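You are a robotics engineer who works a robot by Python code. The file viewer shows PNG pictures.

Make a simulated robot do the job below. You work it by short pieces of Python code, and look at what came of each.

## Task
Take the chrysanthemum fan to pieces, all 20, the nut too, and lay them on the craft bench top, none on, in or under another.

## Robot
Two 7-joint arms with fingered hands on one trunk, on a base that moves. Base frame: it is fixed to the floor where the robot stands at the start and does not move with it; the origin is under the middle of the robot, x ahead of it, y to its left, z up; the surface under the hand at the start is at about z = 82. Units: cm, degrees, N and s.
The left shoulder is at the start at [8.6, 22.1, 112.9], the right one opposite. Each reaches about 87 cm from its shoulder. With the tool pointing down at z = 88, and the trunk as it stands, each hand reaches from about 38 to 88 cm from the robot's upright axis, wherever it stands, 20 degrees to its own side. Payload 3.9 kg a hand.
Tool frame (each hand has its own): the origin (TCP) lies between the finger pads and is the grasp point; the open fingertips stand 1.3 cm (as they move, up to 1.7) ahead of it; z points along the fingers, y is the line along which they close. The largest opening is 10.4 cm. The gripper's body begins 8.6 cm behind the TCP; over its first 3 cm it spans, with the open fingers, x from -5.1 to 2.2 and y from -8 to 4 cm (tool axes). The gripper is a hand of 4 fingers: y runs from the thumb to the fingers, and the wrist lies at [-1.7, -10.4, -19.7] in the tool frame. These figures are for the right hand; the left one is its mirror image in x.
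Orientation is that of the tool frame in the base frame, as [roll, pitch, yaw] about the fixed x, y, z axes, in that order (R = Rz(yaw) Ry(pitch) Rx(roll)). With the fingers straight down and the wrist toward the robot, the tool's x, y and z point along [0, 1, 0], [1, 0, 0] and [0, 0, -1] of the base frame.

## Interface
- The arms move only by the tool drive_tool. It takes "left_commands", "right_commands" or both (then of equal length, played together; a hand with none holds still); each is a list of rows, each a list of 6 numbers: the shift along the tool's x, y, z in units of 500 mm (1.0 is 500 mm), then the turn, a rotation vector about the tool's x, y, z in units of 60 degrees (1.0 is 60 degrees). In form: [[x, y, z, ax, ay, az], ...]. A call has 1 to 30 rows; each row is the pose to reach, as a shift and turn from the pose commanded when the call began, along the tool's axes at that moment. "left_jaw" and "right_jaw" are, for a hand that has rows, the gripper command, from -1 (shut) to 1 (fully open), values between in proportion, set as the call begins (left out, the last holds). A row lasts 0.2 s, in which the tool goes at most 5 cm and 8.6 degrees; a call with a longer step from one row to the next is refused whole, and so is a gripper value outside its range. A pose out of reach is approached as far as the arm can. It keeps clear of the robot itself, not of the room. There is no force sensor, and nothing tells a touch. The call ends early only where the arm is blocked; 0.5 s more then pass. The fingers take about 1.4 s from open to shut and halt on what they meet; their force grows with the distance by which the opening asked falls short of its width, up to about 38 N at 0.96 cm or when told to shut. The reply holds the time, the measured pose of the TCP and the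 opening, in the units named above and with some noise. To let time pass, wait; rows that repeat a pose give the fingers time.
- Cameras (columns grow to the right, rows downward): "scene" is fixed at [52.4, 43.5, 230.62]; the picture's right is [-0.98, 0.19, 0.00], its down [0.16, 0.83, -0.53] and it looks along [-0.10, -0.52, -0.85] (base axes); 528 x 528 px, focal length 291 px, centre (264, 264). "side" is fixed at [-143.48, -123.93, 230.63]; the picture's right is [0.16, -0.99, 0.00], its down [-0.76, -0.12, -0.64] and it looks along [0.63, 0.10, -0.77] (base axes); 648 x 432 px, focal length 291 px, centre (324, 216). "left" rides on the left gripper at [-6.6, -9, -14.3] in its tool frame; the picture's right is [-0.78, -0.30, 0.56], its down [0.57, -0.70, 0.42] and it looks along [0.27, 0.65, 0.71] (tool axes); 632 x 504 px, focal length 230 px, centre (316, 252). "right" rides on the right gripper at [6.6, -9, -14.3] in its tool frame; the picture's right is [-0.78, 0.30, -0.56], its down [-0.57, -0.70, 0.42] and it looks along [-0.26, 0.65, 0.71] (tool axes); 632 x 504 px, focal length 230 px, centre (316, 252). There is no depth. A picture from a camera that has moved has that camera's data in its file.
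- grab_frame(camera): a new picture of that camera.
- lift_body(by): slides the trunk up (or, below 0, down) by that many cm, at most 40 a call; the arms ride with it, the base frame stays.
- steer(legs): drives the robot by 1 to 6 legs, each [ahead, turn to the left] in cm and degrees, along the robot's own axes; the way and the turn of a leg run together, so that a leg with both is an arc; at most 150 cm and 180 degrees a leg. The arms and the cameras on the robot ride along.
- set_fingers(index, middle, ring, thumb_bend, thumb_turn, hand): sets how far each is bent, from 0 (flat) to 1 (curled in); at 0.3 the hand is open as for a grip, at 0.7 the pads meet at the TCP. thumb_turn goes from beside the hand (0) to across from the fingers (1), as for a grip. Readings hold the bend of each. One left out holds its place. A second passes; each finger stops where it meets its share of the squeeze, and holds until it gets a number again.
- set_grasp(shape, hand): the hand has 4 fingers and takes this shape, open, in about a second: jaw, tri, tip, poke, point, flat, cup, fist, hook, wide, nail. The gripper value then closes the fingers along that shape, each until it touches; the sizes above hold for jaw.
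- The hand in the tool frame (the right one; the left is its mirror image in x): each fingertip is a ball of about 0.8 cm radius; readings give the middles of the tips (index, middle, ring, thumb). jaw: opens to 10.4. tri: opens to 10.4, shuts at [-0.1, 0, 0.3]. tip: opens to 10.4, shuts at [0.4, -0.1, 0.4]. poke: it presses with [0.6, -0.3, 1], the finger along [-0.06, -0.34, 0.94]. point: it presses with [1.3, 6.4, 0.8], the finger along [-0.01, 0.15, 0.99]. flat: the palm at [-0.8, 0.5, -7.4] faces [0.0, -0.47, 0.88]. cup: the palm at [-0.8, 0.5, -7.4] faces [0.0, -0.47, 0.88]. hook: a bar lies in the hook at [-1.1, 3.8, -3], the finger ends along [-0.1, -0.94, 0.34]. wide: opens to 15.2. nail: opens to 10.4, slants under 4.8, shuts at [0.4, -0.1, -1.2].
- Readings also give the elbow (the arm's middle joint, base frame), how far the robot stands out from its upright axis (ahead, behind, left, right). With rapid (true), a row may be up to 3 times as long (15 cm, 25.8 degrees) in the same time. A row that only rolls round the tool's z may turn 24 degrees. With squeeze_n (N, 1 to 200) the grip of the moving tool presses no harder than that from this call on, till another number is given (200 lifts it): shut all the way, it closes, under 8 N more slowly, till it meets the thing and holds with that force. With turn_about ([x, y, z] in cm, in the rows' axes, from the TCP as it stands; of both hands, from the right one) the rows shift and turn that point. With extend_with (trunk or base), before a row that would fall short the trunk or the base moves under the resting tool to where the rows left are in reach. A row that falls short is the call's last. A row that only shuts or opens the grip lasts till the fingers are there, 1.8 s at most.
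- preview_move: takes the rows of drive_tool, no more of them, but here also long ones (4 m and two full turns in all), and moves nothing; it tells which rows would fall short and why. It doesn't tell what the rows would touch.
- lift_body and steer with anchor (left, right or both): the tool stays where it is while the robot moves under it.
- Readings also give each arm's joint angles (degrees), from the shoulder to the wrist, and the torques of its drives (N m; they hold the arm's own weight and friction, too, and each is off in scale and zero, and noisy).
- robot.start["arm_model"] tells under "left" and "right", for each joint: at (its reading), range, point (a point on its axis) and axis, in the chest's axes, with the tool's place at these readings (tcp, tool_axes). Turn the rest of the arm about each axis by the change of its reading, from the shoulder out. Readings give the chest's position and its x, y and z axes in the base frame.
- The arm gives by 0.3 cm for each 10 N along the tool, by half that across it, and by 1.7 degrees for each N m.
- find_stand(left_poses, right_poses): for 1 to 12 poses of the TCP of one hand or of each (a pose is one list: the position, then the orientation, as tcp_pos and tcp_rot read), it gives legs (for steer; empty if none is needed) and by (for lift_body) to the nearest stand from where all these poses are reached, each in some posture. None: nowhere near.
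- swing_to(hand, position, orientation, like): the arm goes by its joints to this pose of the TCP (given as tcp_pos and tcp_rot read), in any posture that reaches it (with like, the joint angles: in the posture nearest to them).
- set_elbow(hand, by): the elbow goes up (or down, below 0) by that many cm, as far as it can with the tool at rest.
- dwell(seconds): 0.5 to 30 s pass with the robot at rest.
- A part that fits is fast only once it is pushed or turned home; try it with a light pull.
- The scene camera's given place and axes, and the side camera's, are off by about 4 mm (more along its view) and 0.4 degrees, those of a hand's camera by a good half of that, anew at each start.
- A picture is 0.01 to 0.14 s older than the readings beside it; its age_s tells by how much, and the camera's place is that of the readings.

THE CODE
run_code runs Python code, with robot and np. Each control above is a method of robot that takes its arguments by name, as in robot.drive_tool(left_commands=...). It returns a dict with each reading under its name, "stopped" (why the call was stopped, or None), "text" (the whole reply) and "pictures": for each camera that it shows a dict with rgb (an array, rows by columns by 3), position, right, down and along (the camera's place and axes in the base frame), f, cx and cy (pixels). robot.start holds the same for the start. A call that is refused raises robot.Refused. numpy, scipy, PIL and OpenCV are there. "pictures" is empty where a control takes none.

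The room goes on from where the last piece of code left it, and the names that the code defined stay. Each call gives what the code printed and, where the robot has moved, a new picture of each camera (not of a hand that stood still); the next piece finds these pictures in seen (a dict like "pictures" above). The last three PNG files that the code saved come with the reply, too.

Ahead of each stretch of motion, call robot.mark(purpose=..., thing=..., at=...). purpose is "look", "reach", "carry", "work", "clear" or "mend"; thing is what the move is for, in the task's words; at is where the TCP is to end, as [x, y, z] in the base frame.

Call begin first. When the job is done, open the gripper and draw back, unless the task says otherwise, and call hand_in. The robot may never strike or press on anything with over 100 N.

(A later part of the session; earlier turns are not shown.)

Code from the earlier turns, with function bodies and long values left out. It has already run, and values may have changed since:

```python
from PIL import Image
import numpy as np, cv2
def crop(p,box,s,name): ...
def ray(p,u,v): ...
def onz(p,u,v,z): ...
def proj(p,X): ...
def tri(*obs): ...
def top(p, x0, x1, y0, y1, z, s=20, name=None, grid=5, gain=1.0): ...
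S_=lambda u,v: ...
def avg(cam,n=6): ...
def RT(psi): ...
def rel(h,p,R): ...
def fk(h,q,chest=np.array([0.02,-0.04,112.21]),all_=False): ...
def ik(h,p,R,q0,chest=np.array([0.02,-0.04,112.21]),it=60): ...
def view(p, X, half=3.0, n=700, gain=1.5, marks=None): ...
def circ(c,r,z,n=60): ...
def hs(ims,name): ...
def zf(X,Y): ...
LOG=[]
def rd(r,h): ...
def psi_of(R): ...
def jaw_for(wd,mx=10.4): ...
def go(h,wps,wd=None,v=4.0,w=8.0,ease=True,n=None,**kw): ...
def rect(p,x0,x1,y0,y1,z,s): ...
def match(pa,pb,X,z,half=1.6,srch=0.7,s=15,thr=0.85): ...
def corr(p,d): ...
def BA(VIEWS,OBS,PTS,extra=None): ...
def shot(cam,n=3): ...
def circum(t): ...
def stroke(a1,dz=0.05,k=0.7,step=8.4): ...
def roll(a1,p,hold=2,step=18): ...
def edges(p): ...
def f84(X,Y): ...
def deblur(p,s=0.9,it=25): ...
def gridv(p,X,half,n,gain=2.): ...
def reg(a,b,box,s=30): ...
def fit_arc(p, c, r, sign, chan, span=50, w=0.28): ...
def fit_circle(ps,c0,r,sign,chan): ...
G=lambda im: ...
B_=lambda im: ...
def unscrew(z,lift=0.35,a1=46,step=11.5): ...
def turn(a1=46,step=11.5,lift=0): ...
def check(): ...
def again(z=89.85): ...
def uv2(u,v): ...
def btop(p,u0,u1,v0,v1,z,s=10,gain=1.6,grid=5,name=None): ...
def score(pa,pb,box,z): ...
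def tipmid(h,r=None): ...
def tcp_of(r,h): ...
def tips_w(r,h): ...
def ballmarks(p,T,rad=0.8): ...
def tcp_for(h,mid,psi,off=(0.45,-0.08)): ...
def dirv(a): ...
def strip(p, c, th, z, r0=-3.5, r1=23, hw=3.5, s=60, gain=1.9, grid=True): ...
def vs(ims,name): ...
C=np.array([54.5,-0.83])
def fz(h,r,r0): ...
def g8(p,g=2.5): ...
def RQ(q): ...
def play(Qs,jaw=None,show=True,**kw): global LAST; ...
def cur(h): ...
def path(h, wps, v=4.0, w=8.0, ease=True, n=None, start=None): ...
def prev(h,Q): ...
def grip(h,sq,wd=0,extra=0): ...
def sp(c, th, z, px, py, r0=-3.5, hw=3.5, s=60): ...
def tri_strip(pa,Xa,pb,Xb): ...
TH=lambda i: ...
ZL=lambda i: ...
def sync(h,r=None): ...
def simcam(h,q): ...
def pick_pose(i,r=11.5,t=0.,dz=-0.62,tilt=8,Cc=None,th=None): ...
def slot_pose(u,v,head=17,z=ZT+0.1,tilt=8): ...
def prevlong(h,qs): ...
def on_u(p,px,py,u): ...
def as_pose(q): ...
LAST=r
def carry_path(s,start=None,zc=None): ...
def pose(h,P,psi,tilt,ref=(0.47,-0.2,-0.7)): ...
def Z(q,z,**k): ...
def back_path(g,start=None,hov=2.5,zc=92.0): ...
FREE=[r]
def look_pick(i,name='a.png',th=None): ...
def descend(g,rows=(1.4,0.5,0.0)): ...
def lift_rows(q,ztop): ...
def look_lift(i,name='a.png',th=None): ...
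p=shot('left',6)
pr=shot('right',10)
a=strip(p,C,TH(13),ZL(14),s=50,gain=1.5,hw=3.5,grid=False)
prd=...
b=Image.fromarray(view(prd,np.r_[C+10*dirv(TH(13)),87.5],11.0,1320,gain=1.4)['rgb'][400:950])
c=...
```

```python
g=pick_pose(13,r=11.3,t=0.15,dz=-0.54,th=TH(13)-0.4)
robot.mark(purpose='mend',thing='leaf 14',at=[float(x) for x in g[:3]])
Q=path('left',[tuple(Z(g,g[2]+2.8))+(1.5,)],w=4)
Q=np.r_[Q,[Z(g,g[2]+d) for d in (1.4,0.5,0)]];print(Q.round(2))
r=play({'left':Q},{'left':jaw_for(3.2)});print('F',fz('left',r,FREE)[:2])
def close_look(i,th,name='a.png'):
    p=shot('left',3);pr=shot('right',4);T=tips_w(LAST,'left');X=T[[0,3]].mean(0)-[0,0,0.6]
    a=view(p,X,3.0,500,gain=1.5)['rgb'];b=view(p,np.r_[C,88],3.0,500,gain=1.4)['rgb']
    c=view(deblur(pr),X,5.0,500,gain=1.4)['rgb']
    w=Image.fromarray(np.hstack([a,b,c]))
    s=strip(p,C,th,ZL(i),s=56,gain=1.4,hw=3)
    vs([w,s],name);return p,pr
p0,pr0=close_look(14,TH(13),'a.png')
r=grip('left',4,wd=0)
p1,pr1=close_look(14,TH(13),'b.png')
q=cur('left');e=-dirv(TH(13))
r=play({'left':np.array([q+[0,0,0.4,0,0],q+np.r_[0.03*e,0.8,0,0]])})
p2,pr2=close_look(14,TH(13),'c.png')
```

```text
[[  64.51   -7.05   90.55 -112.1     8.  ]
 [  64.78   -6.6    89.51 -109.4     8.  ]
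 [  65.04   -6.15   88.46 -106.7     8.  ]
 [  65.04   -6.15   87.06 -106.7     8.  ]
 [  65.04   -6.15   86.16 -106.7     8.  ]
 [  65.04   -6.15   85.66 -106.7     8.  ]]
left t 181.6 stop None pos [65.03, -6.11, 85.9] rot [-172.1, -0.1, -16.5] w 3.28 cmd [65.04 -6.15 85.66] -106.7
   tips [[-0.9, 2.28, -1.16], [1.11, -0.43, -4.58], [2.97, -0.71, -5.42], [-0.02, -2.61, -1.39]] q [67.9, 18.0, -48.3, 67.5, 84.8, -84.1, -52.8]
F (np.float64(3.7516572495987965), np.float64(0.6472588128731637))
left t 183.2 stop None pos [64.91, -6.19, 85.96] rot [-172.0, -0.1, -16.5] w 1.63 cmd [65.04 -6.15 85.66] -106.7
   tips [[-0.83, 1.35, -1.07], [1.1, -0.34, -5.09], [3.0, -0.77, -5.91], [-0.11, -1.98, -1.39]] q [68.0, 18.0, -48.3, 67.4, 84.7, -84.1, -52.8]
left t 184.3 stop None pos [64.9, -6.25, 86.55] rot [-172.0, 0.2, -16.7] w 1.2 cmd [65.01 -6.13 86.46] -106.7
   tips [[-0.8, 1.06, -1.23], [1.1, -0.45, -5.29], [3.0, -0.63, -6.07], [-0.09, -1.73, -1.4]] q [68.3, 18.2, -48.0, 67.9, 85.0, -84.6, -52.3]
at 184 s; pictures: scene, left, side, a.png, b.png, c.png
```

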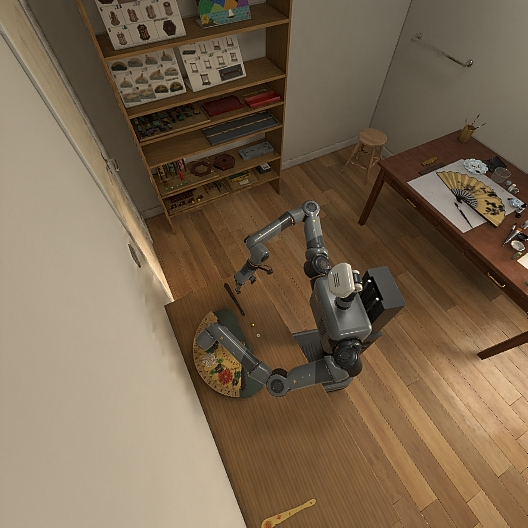

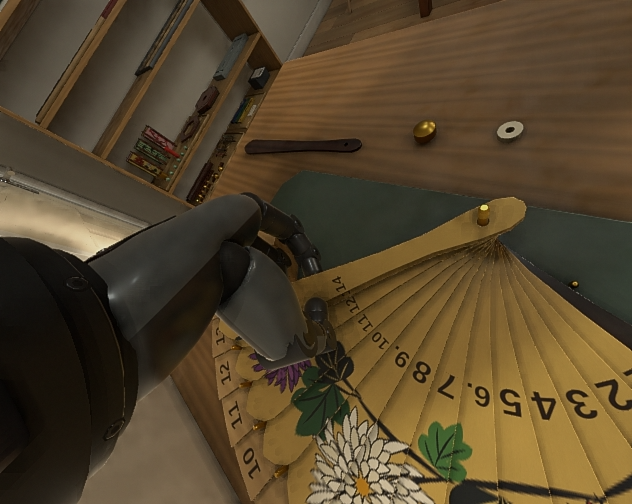

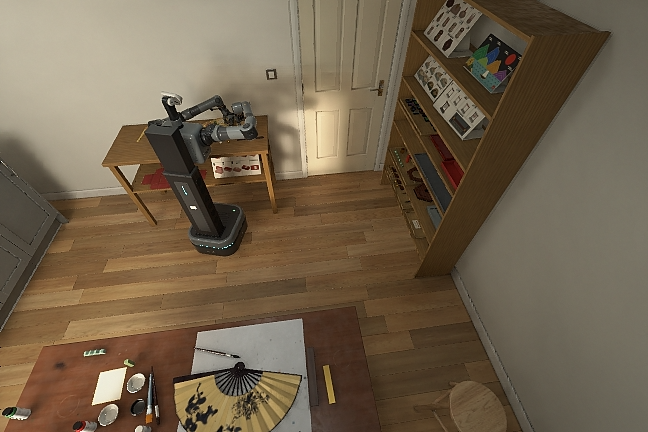

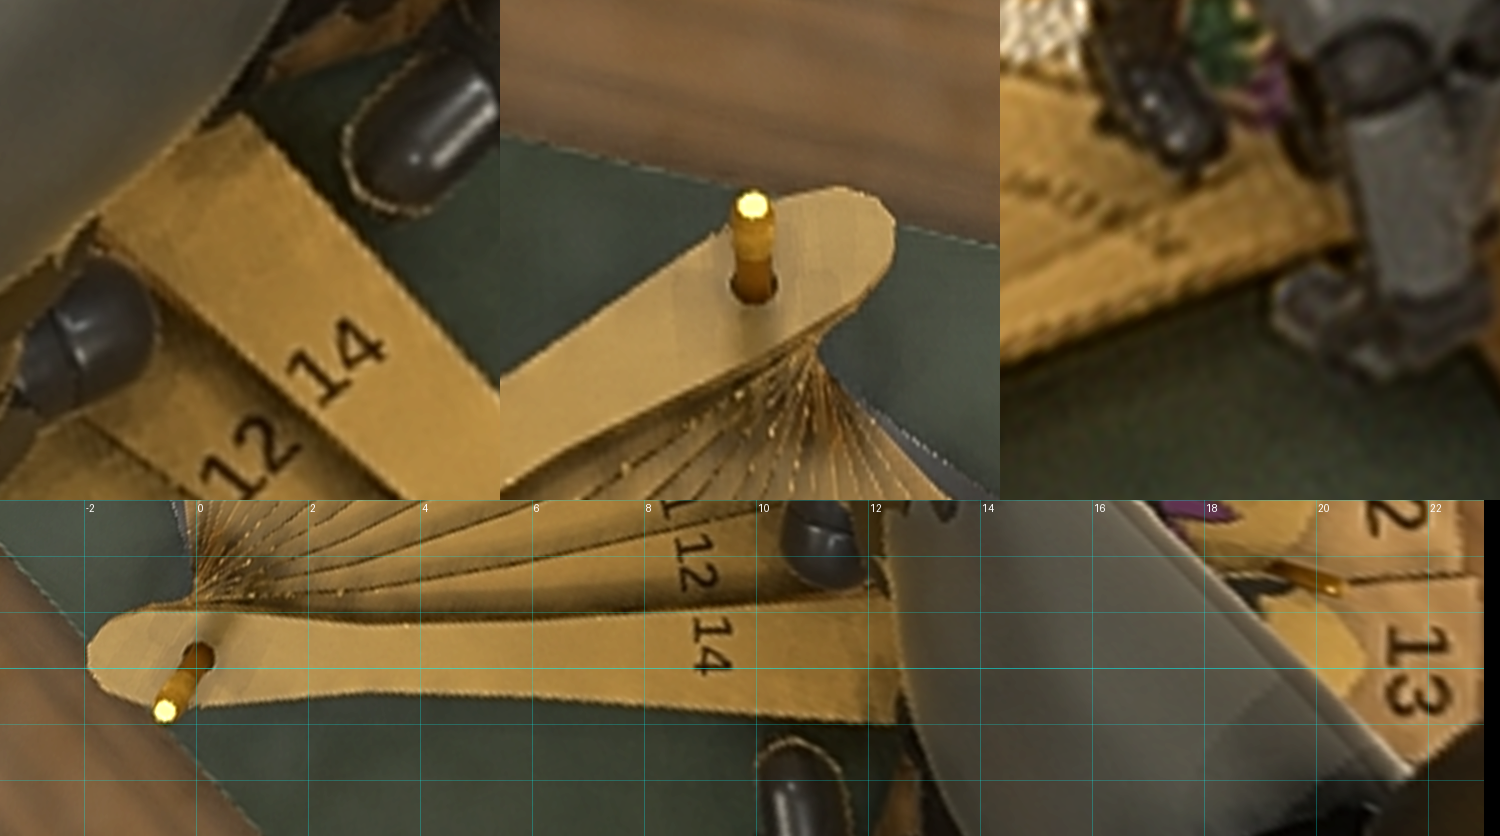

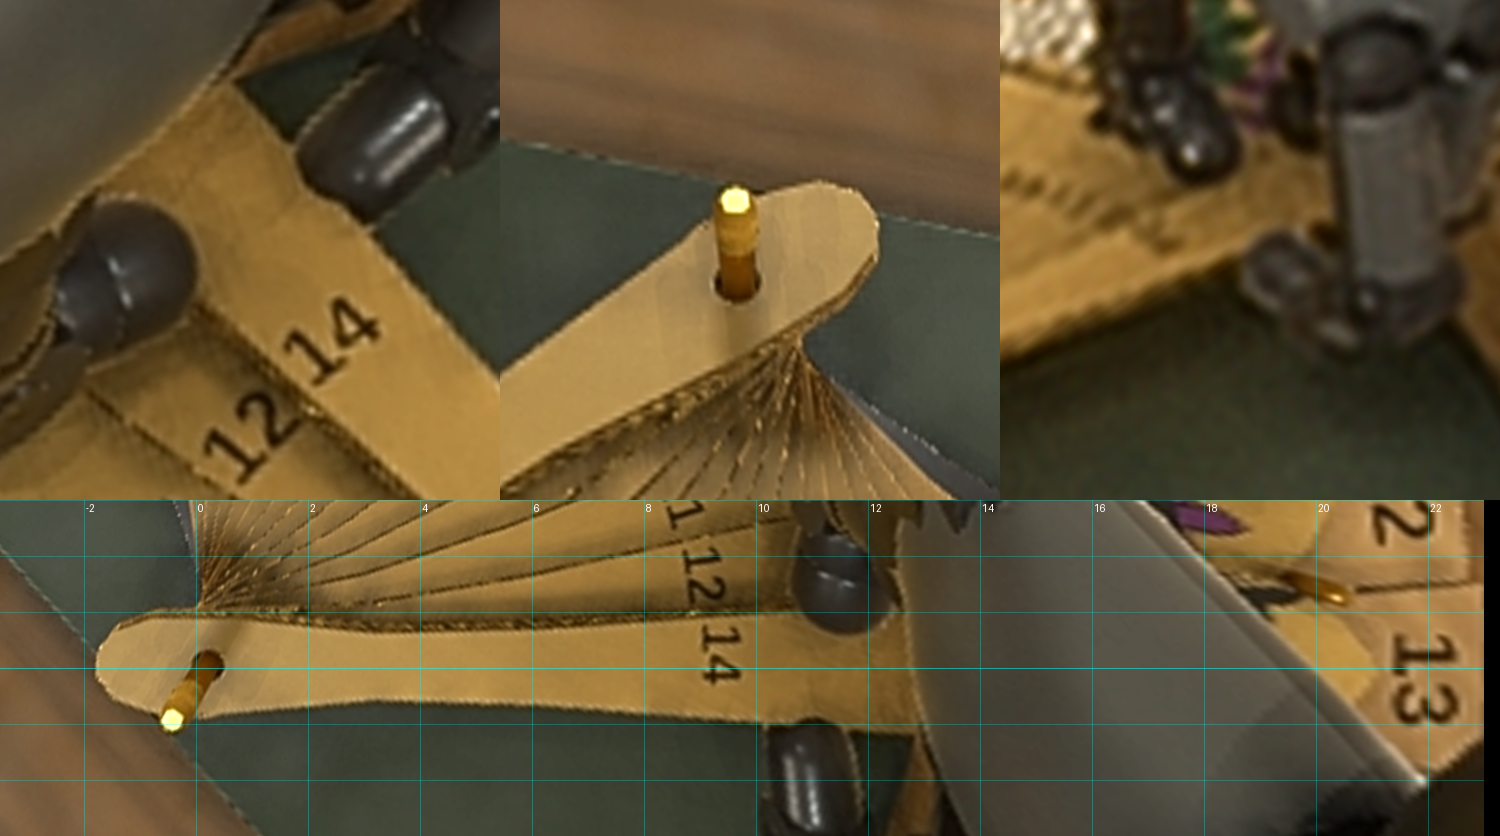

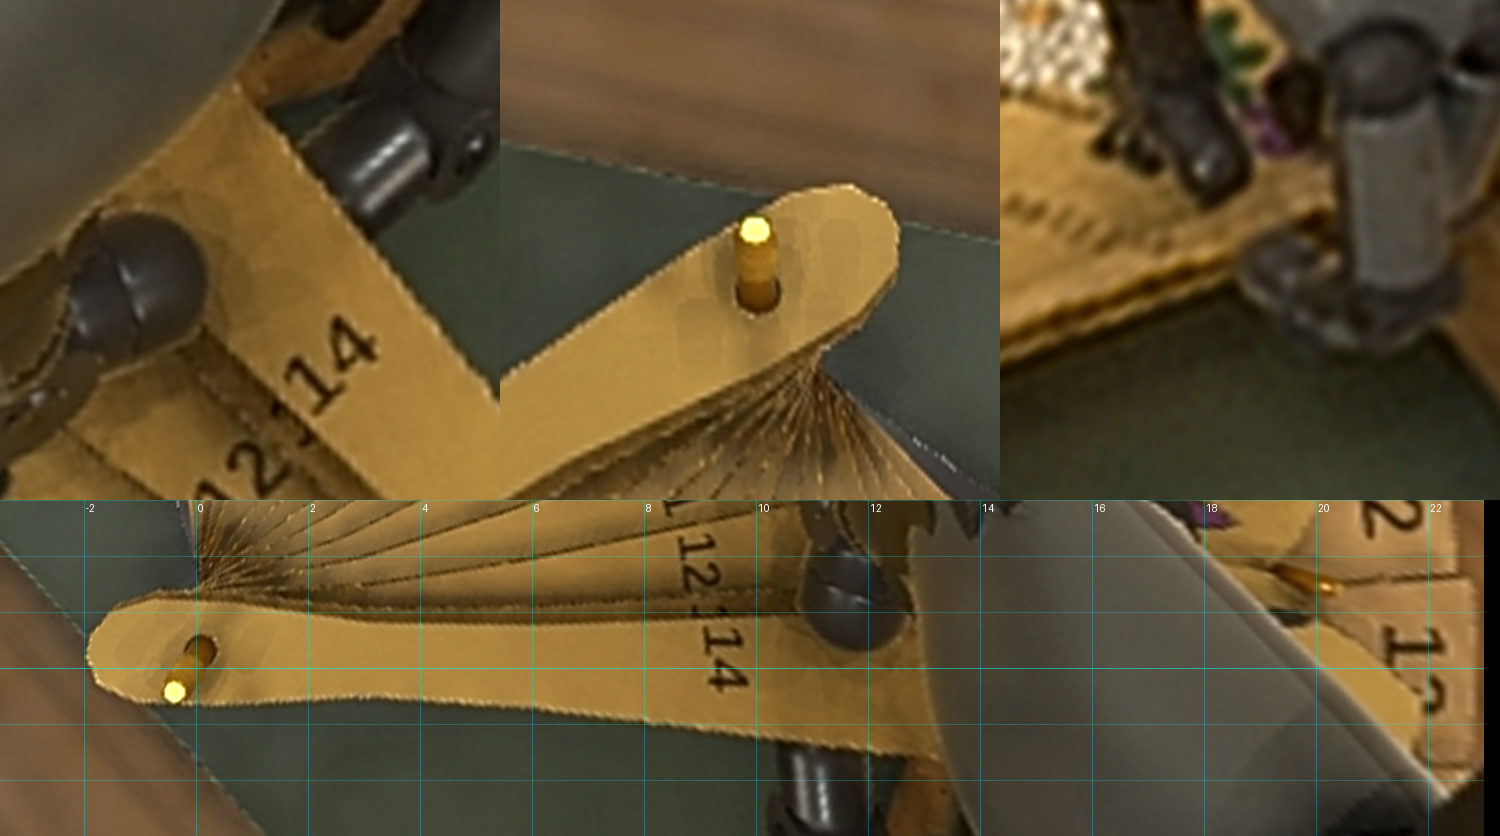

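```python
def pick2(i,r=11.3,t=0.15,hz=0.28,tilt=3.,th=None,Zs=None,dpsi=-78.,Cc=None):
    th=TH(i) if th is None else th;Zs=ZL(i-1) if Zs is None else Zs;Cc=C if Cc is None else Cc
    q=pose('left',np.r_[Cc+r*dirv(th)+t*dirv(th+90),0],th+dpsi,tilt,(0.45,-0.3,-0.8))
    q[2]=Zs+hz-RQ(q).apply([-0.05,-2.5,-1.31])[2];return q
print(pick2(14,tilt=8,dpsi=-80).round(2),pick_pose(14,r=11.3,t=0.15).round(2))
g=pick2(13,t=0.1,hz=0.34,tilt=0.,th=TH(13)-0.4,dpsi=-80);print(g.round(2))
q=cur('left')
robot.mark(purpose='mend',thing='leaf 14',at=[float(x) for x in g[:3]])
Q=np.array([Z(q,85.95),(Z(q,85.95)+Z(g,g[2]+0.25))/2,g])
r=play({'left':Q},{'left':jaw_for(2.8)});print('F',fz('left',r,FREE)[:2])
p0,pr0=close_look(14,TH(13),'a.png')
```

```text
[  64.2    -7.51   85.82 -114.8     8.  ] [  64.19   -7.58   85.83 -114.8     8.  ]
[  64.98   -6.23   85.97 -106.7     0.  ]
left t 185.4 stop None pos [64.88, -6.4, 86.21] rot [-179.9, -0.3, -16.7] w 3.08 cmd [64.98 -6.23 85.97] -106.7
   tips [[-0.94, 1.97, -1.28], [1.07, -0.41, -4.78], [3.0, -0.62, -5.59], [-0.03, -2.49, -1.43]] q [64.9, 19.0, -44.0, 68.0, 88.4, -82.5, -56.2]
F (np.float64(3.80342078928343), np.float64(0.5827584352626395))
at 185 s; pictures: scene, left, side, a.png
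```

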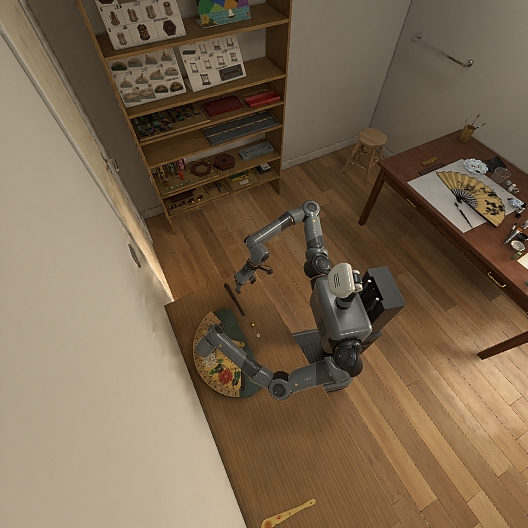

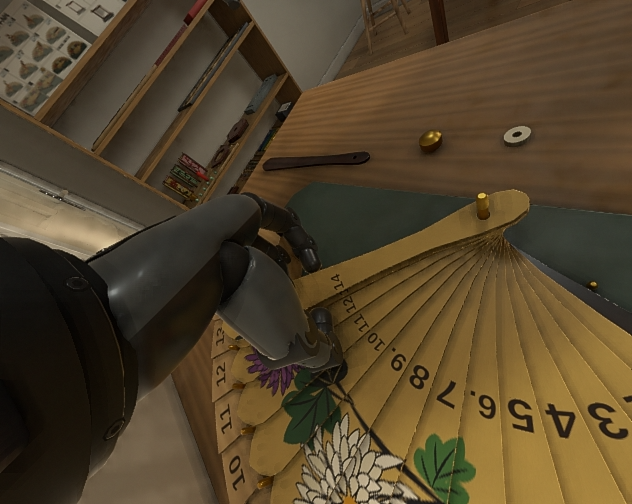

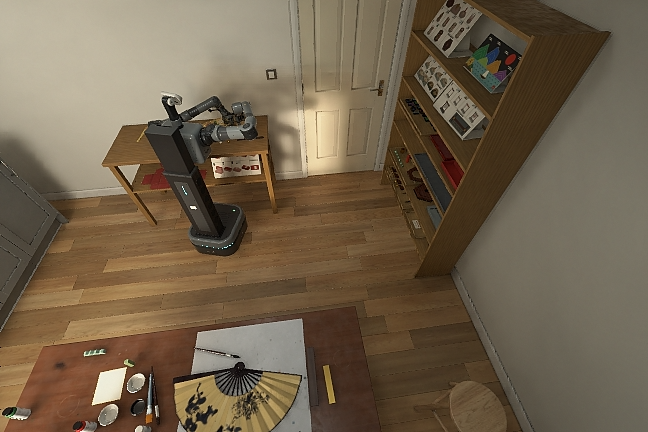

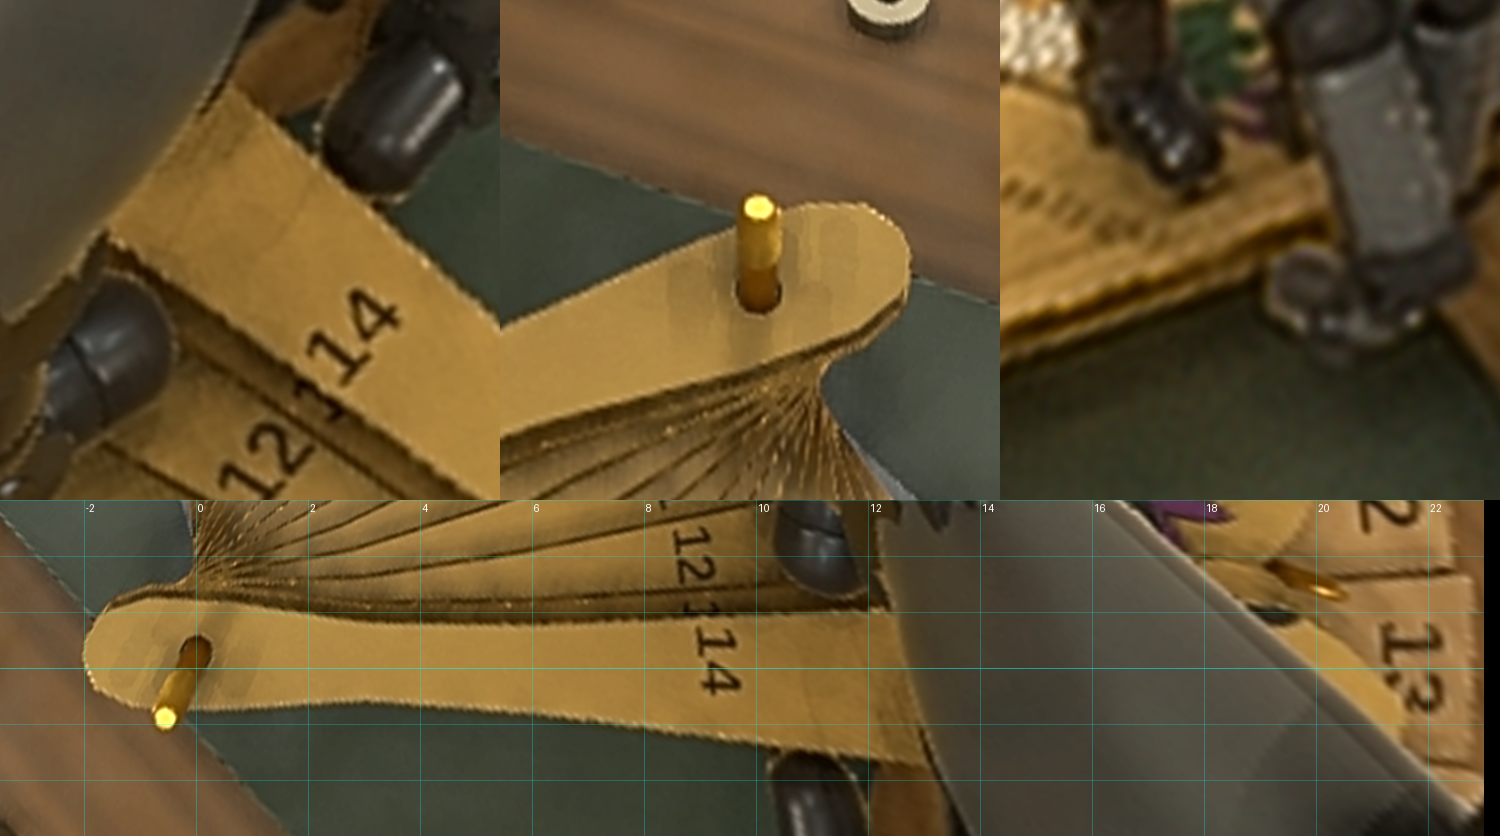

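```python
g=pick2(13,t=-0.2,hz=0.72,tilt=-7.,th=TH(13),dpsi=-80);print(g.round(2))
q=cur('left')
Q=np.array([(q+g)/2+[0,0,0.15,0,0],g])
r=play({'left':Q});print('F',fz('left',r,FREE)[:2])
p0,pr0=close_look(14,TH(13),'a.png')
r=grip('left',4,wd=0)
p1,pr1=close_look(14,TH(13),'b.png')
```

```text
[  64.86   -6.52   86.67 -106.3    -7.  ]
left t 186.3 stop None pos [64.89, -6.54, 86.86] rot [172.9, 0.1, -16.1] w 2.86 cmd [64.86 -6.52 86.67] -106.3
   tips [[-0.9, 2.1, -1.2], [1.11, -0.35, -4.55], [2.95, -0.7, -5.39], [0.01, -2.41, -1.25]] q [62.6, 19.4, -40.0, 67.7, 92.2, -81.7, -58.7]
F (np.float64(-2.5146011991011754), np.float64(0.523121009380101))
left t 187.6 stop None pos [64.87, -6.55, 86.79] rot [172.9, 0.1, -16.1] w 1.59 cmd [64.86 -6.52 86.67] -106.3
   tips [[-0.76, 1.35, -1.29], [1.09, -0.42, -5.02], [3.0, -0.74, -5.87], [-0.12, -1.88, -1.3]] q [62.7, 19.3, -40.0, 67.5, 92.2, -81.7, -58.7]
at 188 s; pictures: scene, left, side, a.png, b.png
```

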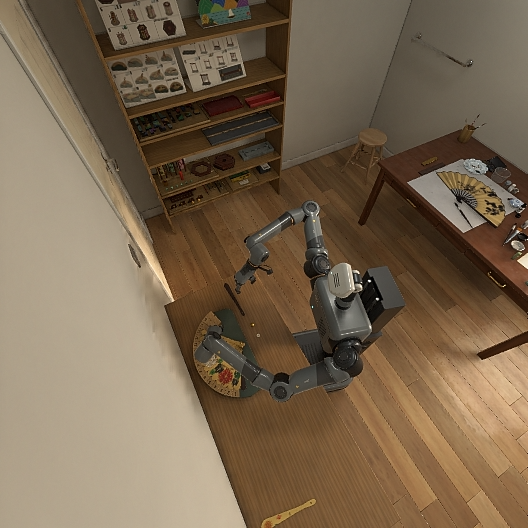

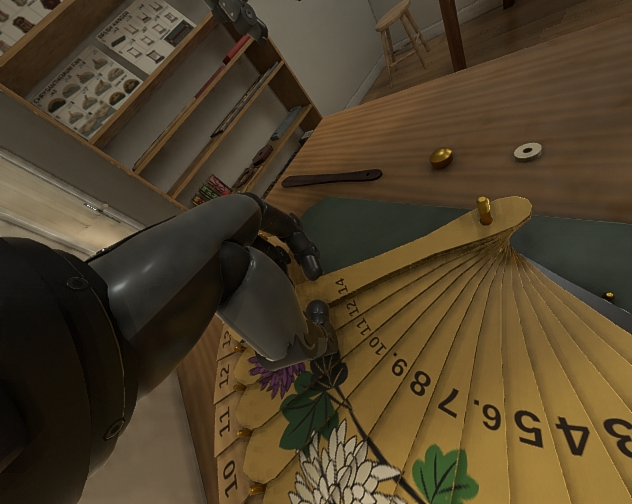

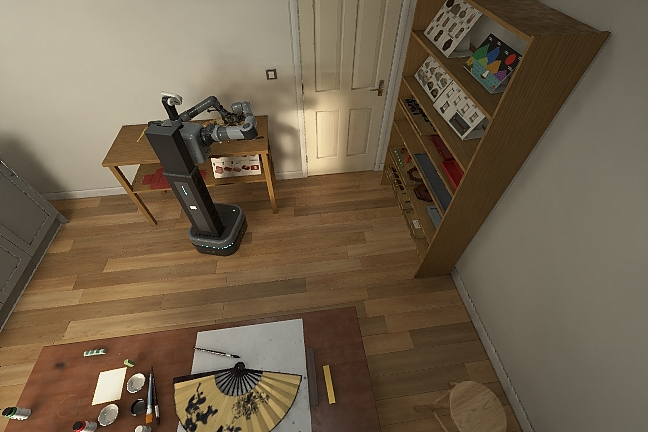

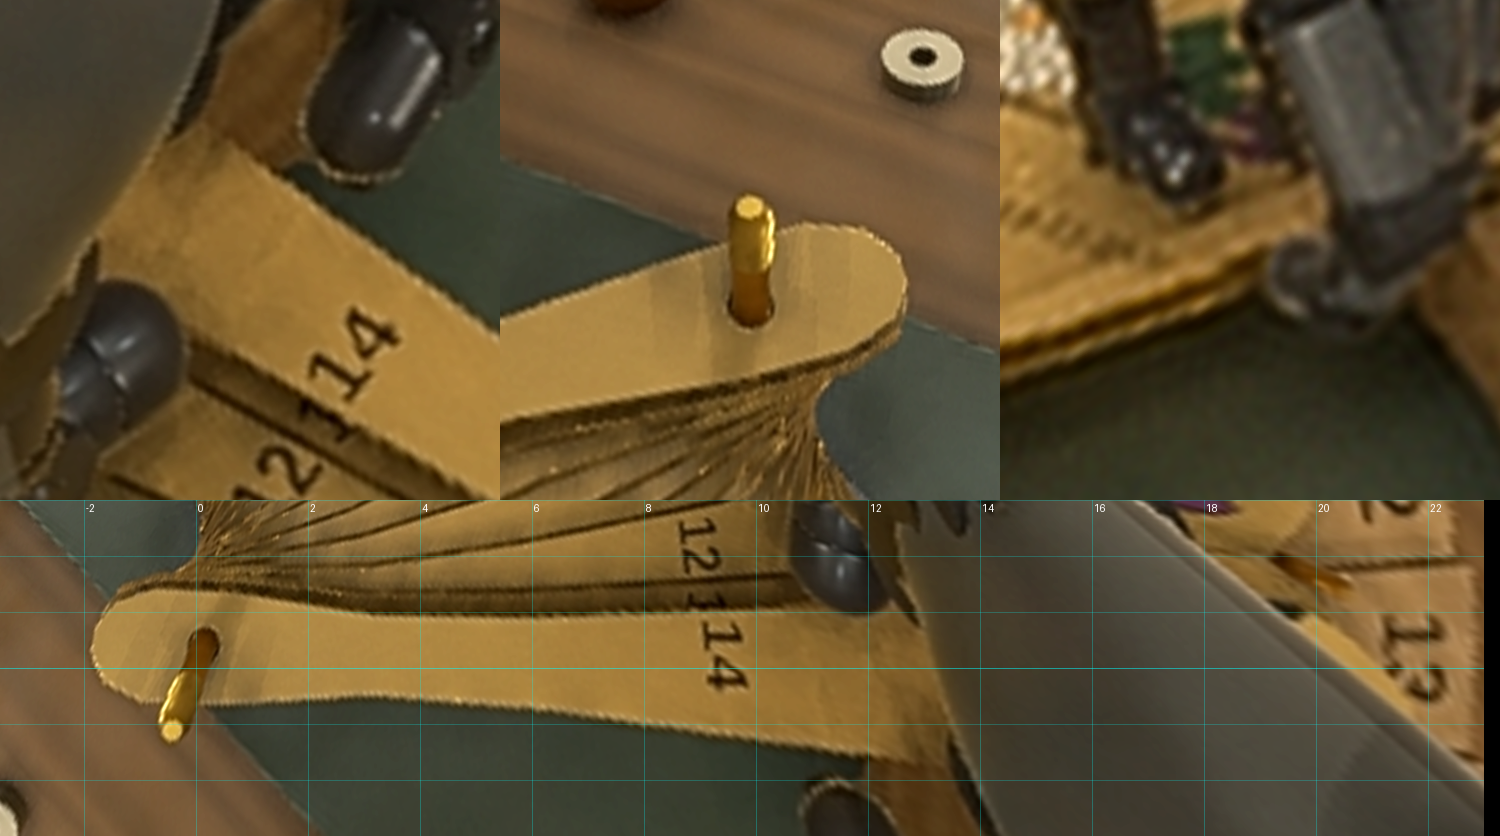

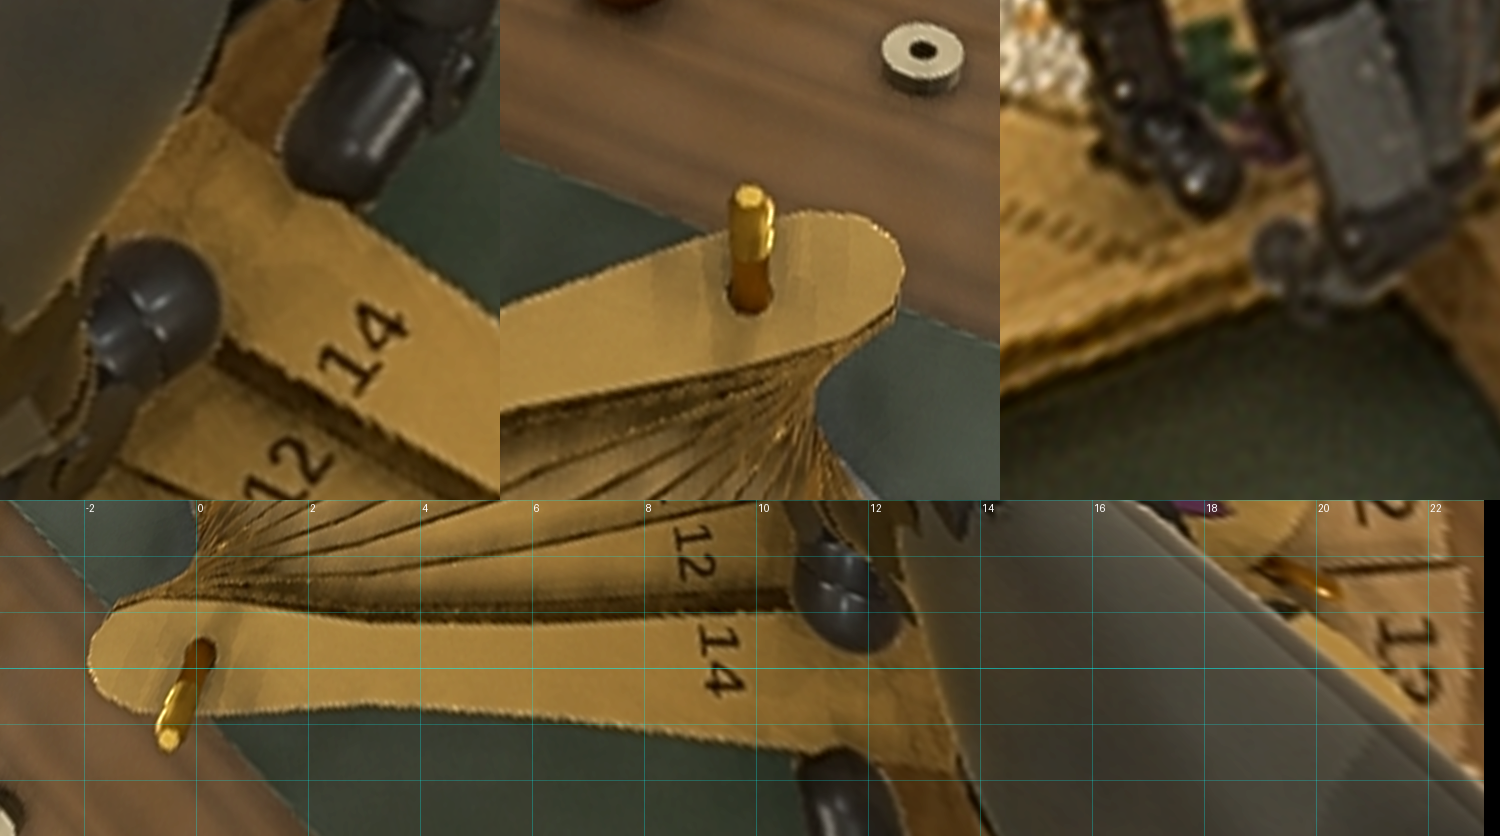

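```python
REF=(0.45,-0.3,-0.8)
def gp(q): return q[:3]+RQ(q).apply([-REF[0],REF[1],REF[2]])
def at_gp(P,psi,tilt): return pose('left',P,psi,tilt,REF)
q=cur('left');P0=gp(q);e=np.r_[-dirv(TH(13)),0]
robot.mark(purpose='carry',thing='leaf 14',at=[float(x) for x in slot_pose(67,45)[:3]])
Q=np.array([at_gp(P0+[0,0,0.35]+0.02*e,q[3],-4),at_gp(P0+[0,0,0.7]+0.04*e,q[3],0),at_gp(P0+[0,0,1.1]+0.07*e,q[3],4)])
r=play({'left':Q})
p2,pr2=close_look(14,TH(13),'c.png')
```

```text
left t 188.7 stop None pos [64.71, -6.28, 87.72] rot [-176.2, 0.2, -16.0] w 1.5 cmd [64.84 -6.34 87.7 ] -106.3
   tips [[-0.77, 1.23, -1.24], [1.09, -0.49, -5.44], [2.92, -0.55, -6.05], [0.06, -1.88, -1.31]] q [67.5, 19.7, -46.0, 69.4, 87.9, -83.7, -52.3]
at 189 s; pictures: scene, left, side, c.png
```

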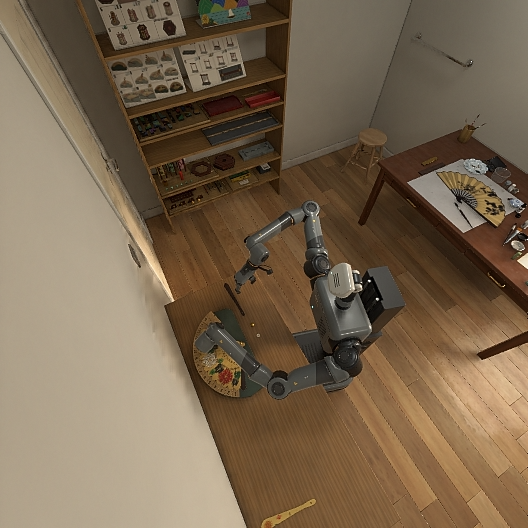

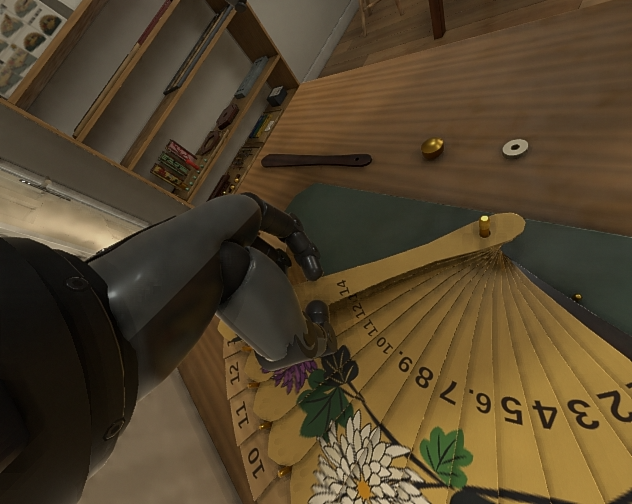

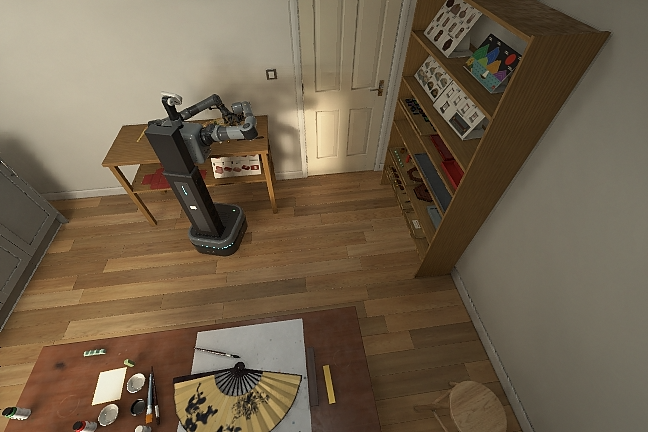

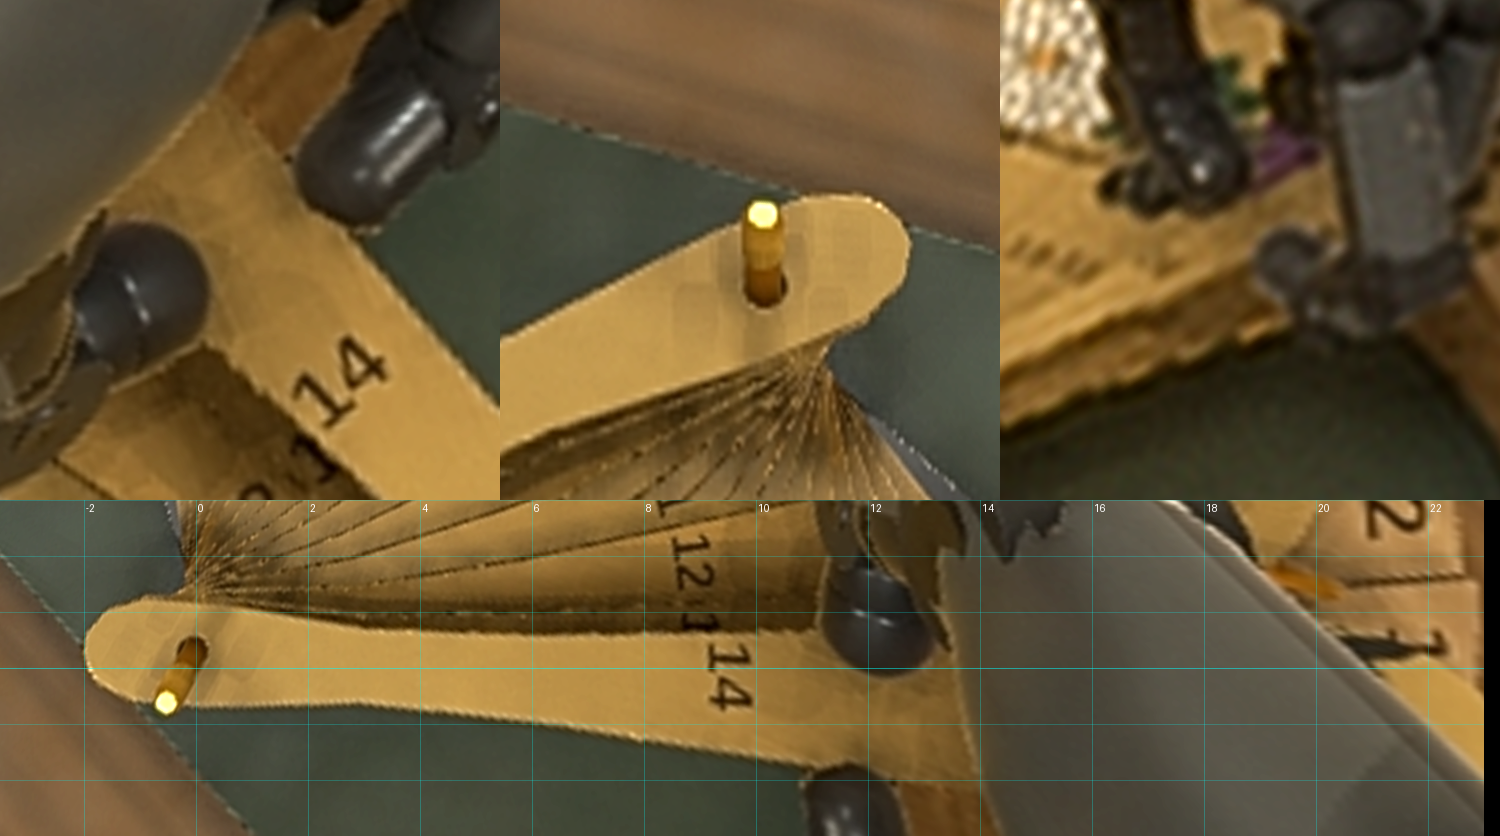

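```python
pr=shot('right',10);p=shot('left',5)
b=Image.fromarray(view(deblur(pr),np.r_[C+10*dirv(TH(13)),87.5],11.0,1320,gain=1.4)['rgb'][300:950])
c=Image.fromarray(cv2.resize(np.clip(p['rgb'][205:420,205:535]*1.7,0,255).astype(np.uint8),None,fx=4,fy=4,interpolation=cv2.INTER_CUBIC))
vs([b,c],'a.png')
```

```text
at 189 s; pictures: a.png
```

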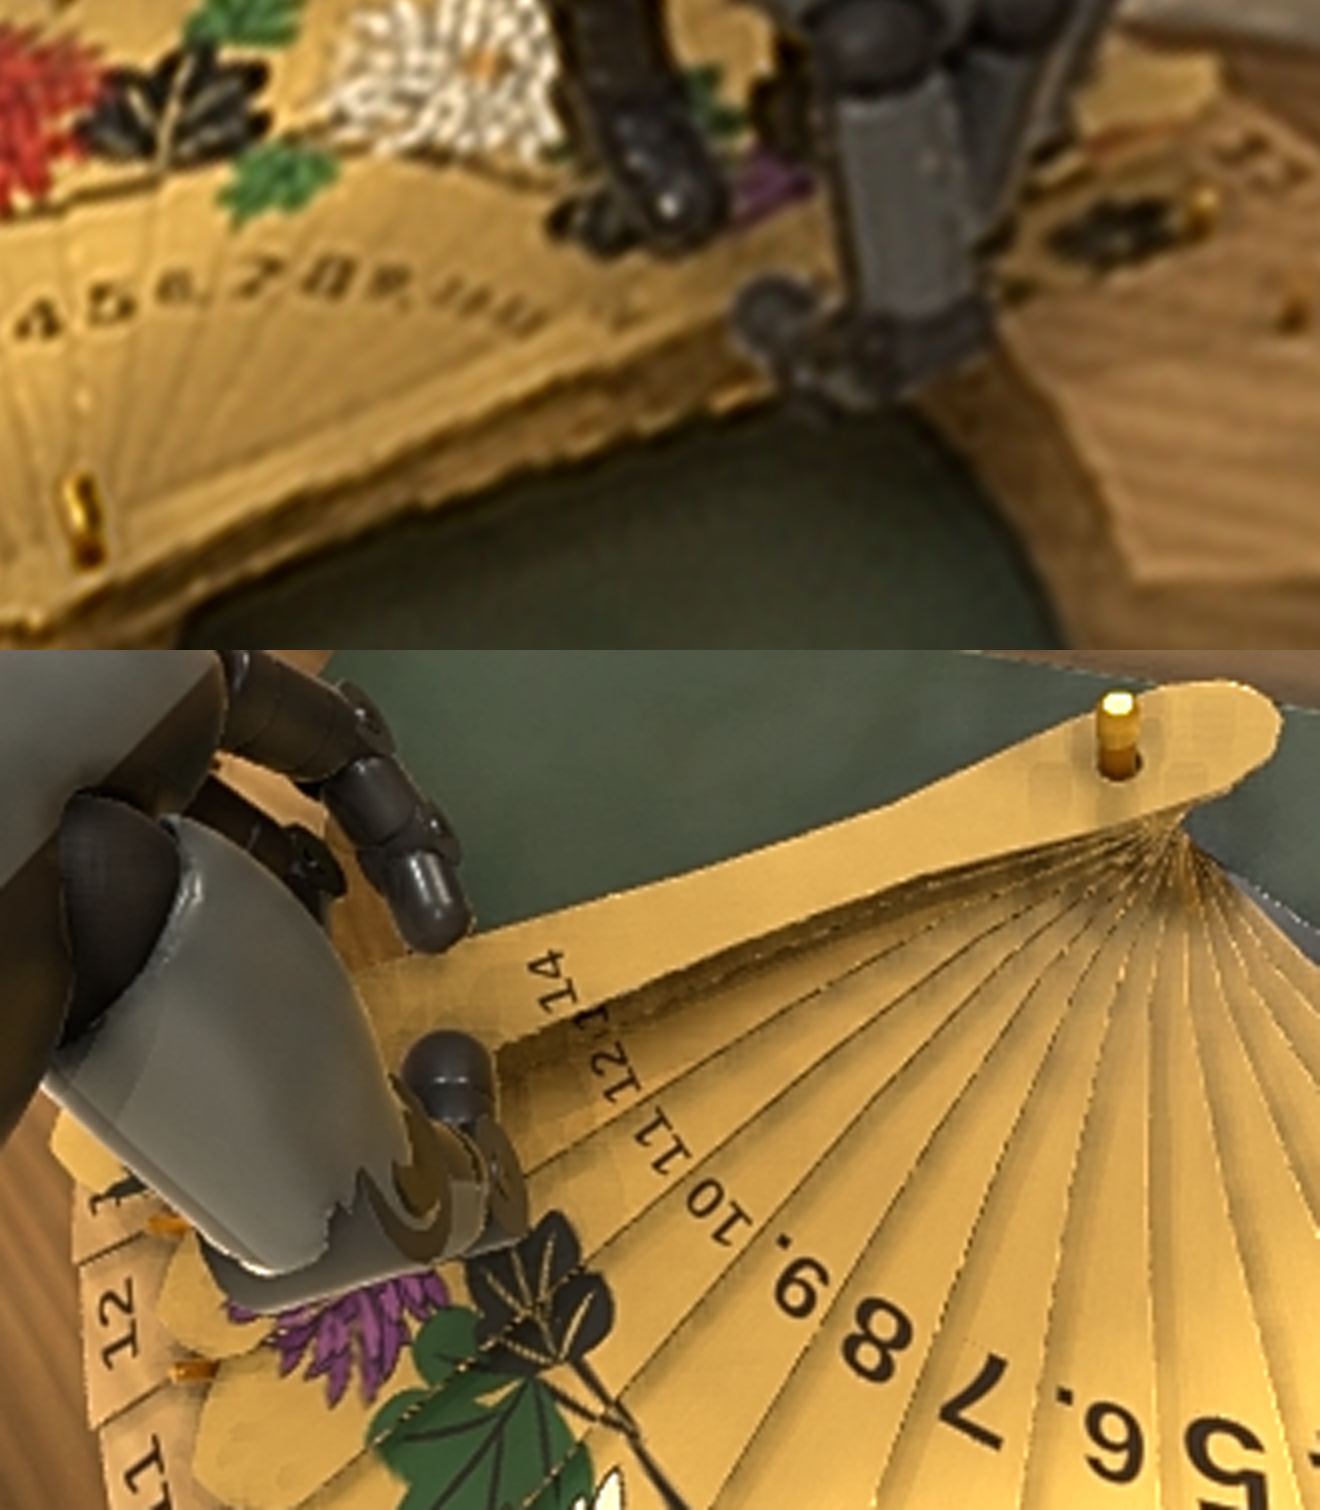

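```python
Q=np.array([at_gp(P0+[0,0,dz]+d*e,q[3],4) for dz,d in((1.7,0.14),(2.4,0.18),(3.2,0.2),(4.0,0.2),(4.8,0.2))])
r=play({'left':Q})
def tail_look(i,th,name='a.png'):
    p=shot('left',3);pr=shot('right',4);T=tips_w(LAST,'left');X=T[[0,3]].mean(0)-[0,0,0.6]
    a=view(p,X,3.0,450,gain=1.5)['rgb'];b=view(p,np.r_[C,89],4.0,450,gain=1.4)['rgb']
    c=view(deblur(pr),np.r_[C+8*dirv(th),89.],13.0,900,gain=1.4)['rgb'][150:750]
    vs([Image.fromarray(np.hstack([a,b])),Image.fromarray(c)],name);return p,pr
p,pr=tail_look(14,TH(13))
```

```text
left t 190.2 stop None pos [64.79, -6.23, 91.42] rot [-176.3, 0.2, -16.0] w 1.45 cmd [64.73 -6.29 91.4 ] -106.3
   tips [[-0.77, 1.2, -1.13], [1.09, -0.49, -5.44], [2.92, -0.55, -6.05], [0.06, -1.88, -1.31]] q [70.0, 20.6, -43.9, 70.8, 89.2, -86.7, -49.9]
at 190 s; pictures: scene, left, side, a.png
```

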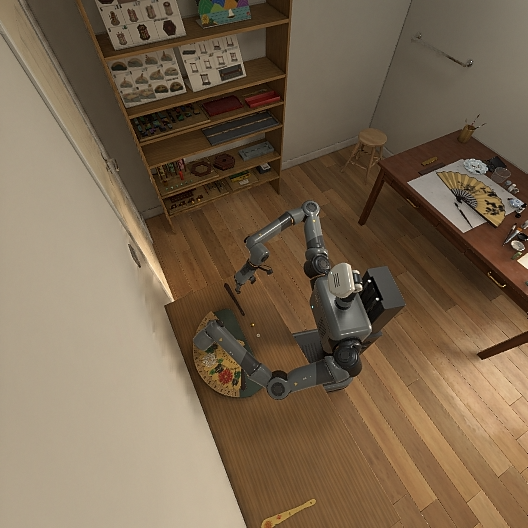

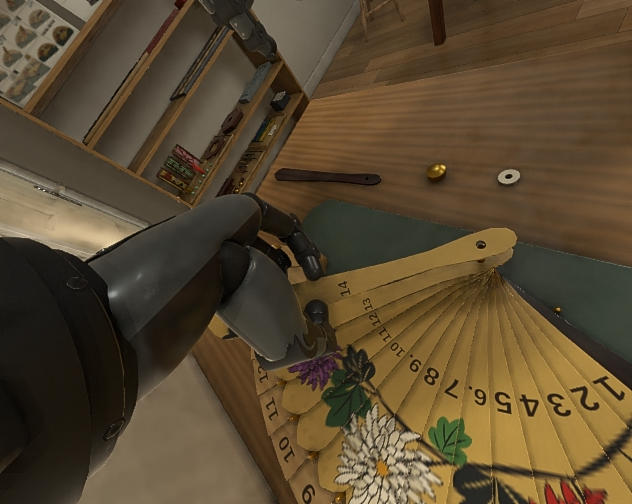

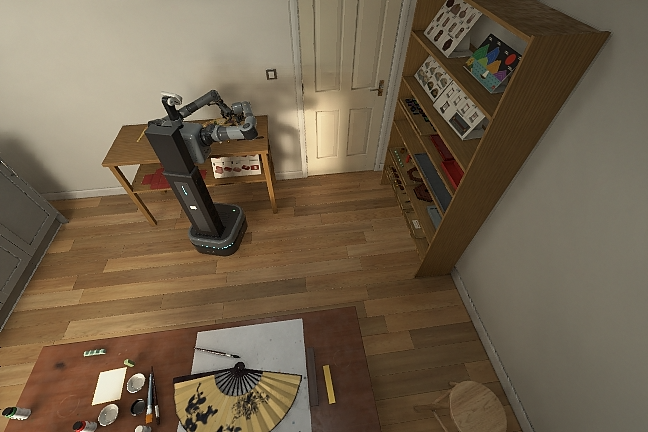

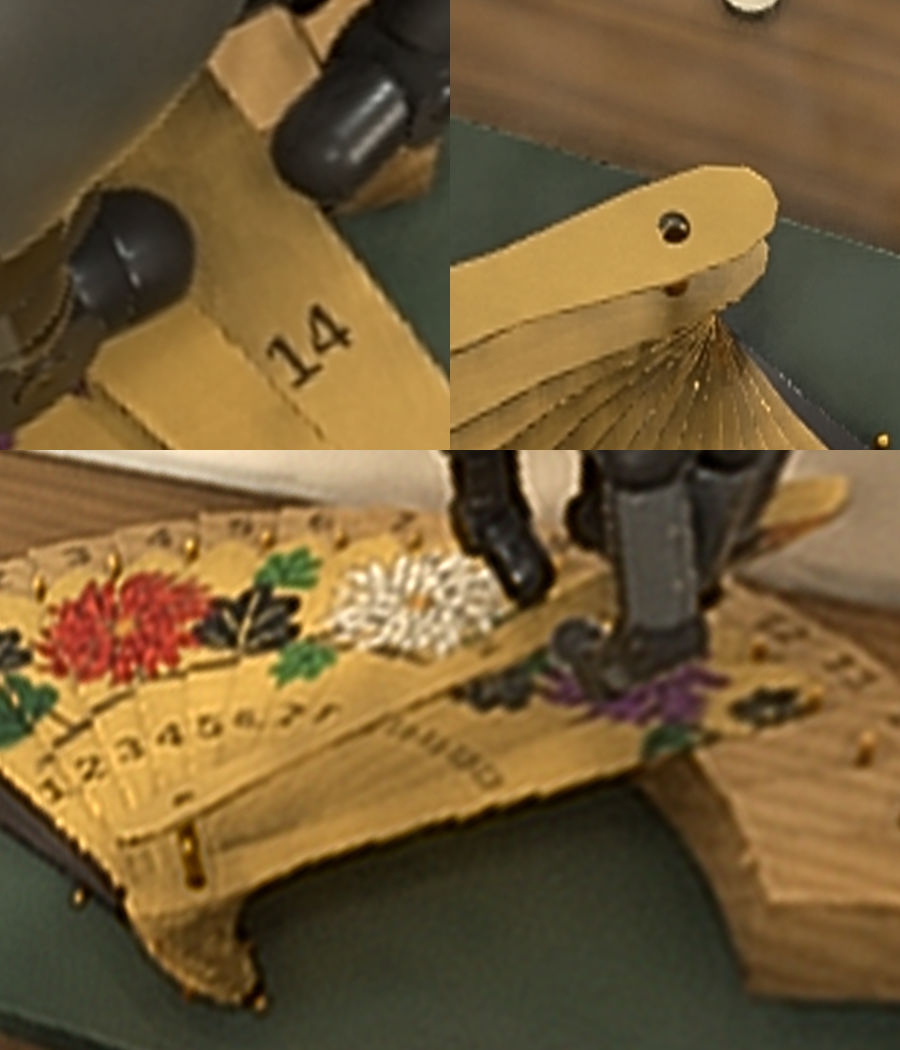

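```python
def slot2(u,v,psi=-63.,tilt=1.,z=81.72):
    q=at_gp(np.r_[uv2(u,v),0],psi,tilt);q[2]=z;return q
def carry2(s,start=None,rise=1.0):
    q=cur('left') if start is None else np.array(start,float)
    d=s[:2]-q[:2];L=np.linalg.norm(d);zc=q[2]+rise
    def at(f,z,fp=None,v=4.6):
        fp=f if fp is None else fp
        return (q[0]+d[0]*f,q[1]+d[1]*f,z,q[3]+(s[3]-q[3])*fp,q[4]+(s[4]-q[4])*fp,v)
    w=[at(0.1/L,zc,0.0,0.9),at(3/L,zc+0.7,0.02,2.5),at(min(0.5,24/L),zc+0.5),at(1-2.0/L,s[2]+6.0,1.0),at(1,s[2]+3.2,1,2.2),at(1,s[2]+0.6,1,1.6),at(1,s[2],1,0.8)]
    return path('left',w,w=7.5,start=q)
print(gp(np.array([49,67,81,-63,3.]))[:2]@np.array([dirv(17),dirv(107)]).T)
s=slot2(66.5,44.6);Q=carry2(s);print(len(Q));print(Q.round(1));print(prev('left',Q))
```

```text
[65.95992114 49.92186819]
24
[[  64.7   -6.3   91.8 -106.3    4. ]
 [  64.7   -6.    92.6 -106.3    4. ]
 [  64.2   -3.6   93.1 -105.5    3.9]
 [  63.6   -0.6   93.1 -104.1    3.8]
 [  62.8    3.2   93.1 -101.6    3.7]
 [  62.     7.4   93.   -98.5    3.5]
 [  61.1   11.9   93.   -95.2    3.2]
 [  60.2   16.2   92.9  -92.1    3. ]
 [  59.4   20.3   92.8  -89.3    2.8]
 [  58.5   24.7   92.7  -86.1    2.6]
 [  57.6   29.4   92.4  -82.7    2.4]
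 [  56.6   34.2   92.1  -79.2    2.1]
 [  55.7   38.9   91.7  -75.8    1.9]
 [  54.8   43.5   91.2  -72.5    1.7]
 [  53.9   47.9   90.6  -69.5    1.4]
 [  53.1   51.8   90.   -66.9    1.3]
 [  52.4   55.2   89.3  -64.8    1.1]
 [  51.9   58.    88.6  -63.5    1. ]
 [  51.5   60.    87.8  -63.     1. ]
 [  51.2   61.5   86.3  -63.     1. ]
 [  51.1   62.    84.6  -63.     1. ]
 [  51.1   62.    83.1  -63.     1. ]
 [  51.1   62.    82.   -63.     1. ]
 [  51.1   62.    81.7  -63.     1. ]]
every row is in reach
left fingertips at the last pose, as now bent (base frame): [[50.9, 60.4, 82.9], [51.9, 62.8, 87.1], [53.5, 63.7, 87.8], [50.2, 63.7, 83.0]]
at 190 s; pictures: scene, side
```

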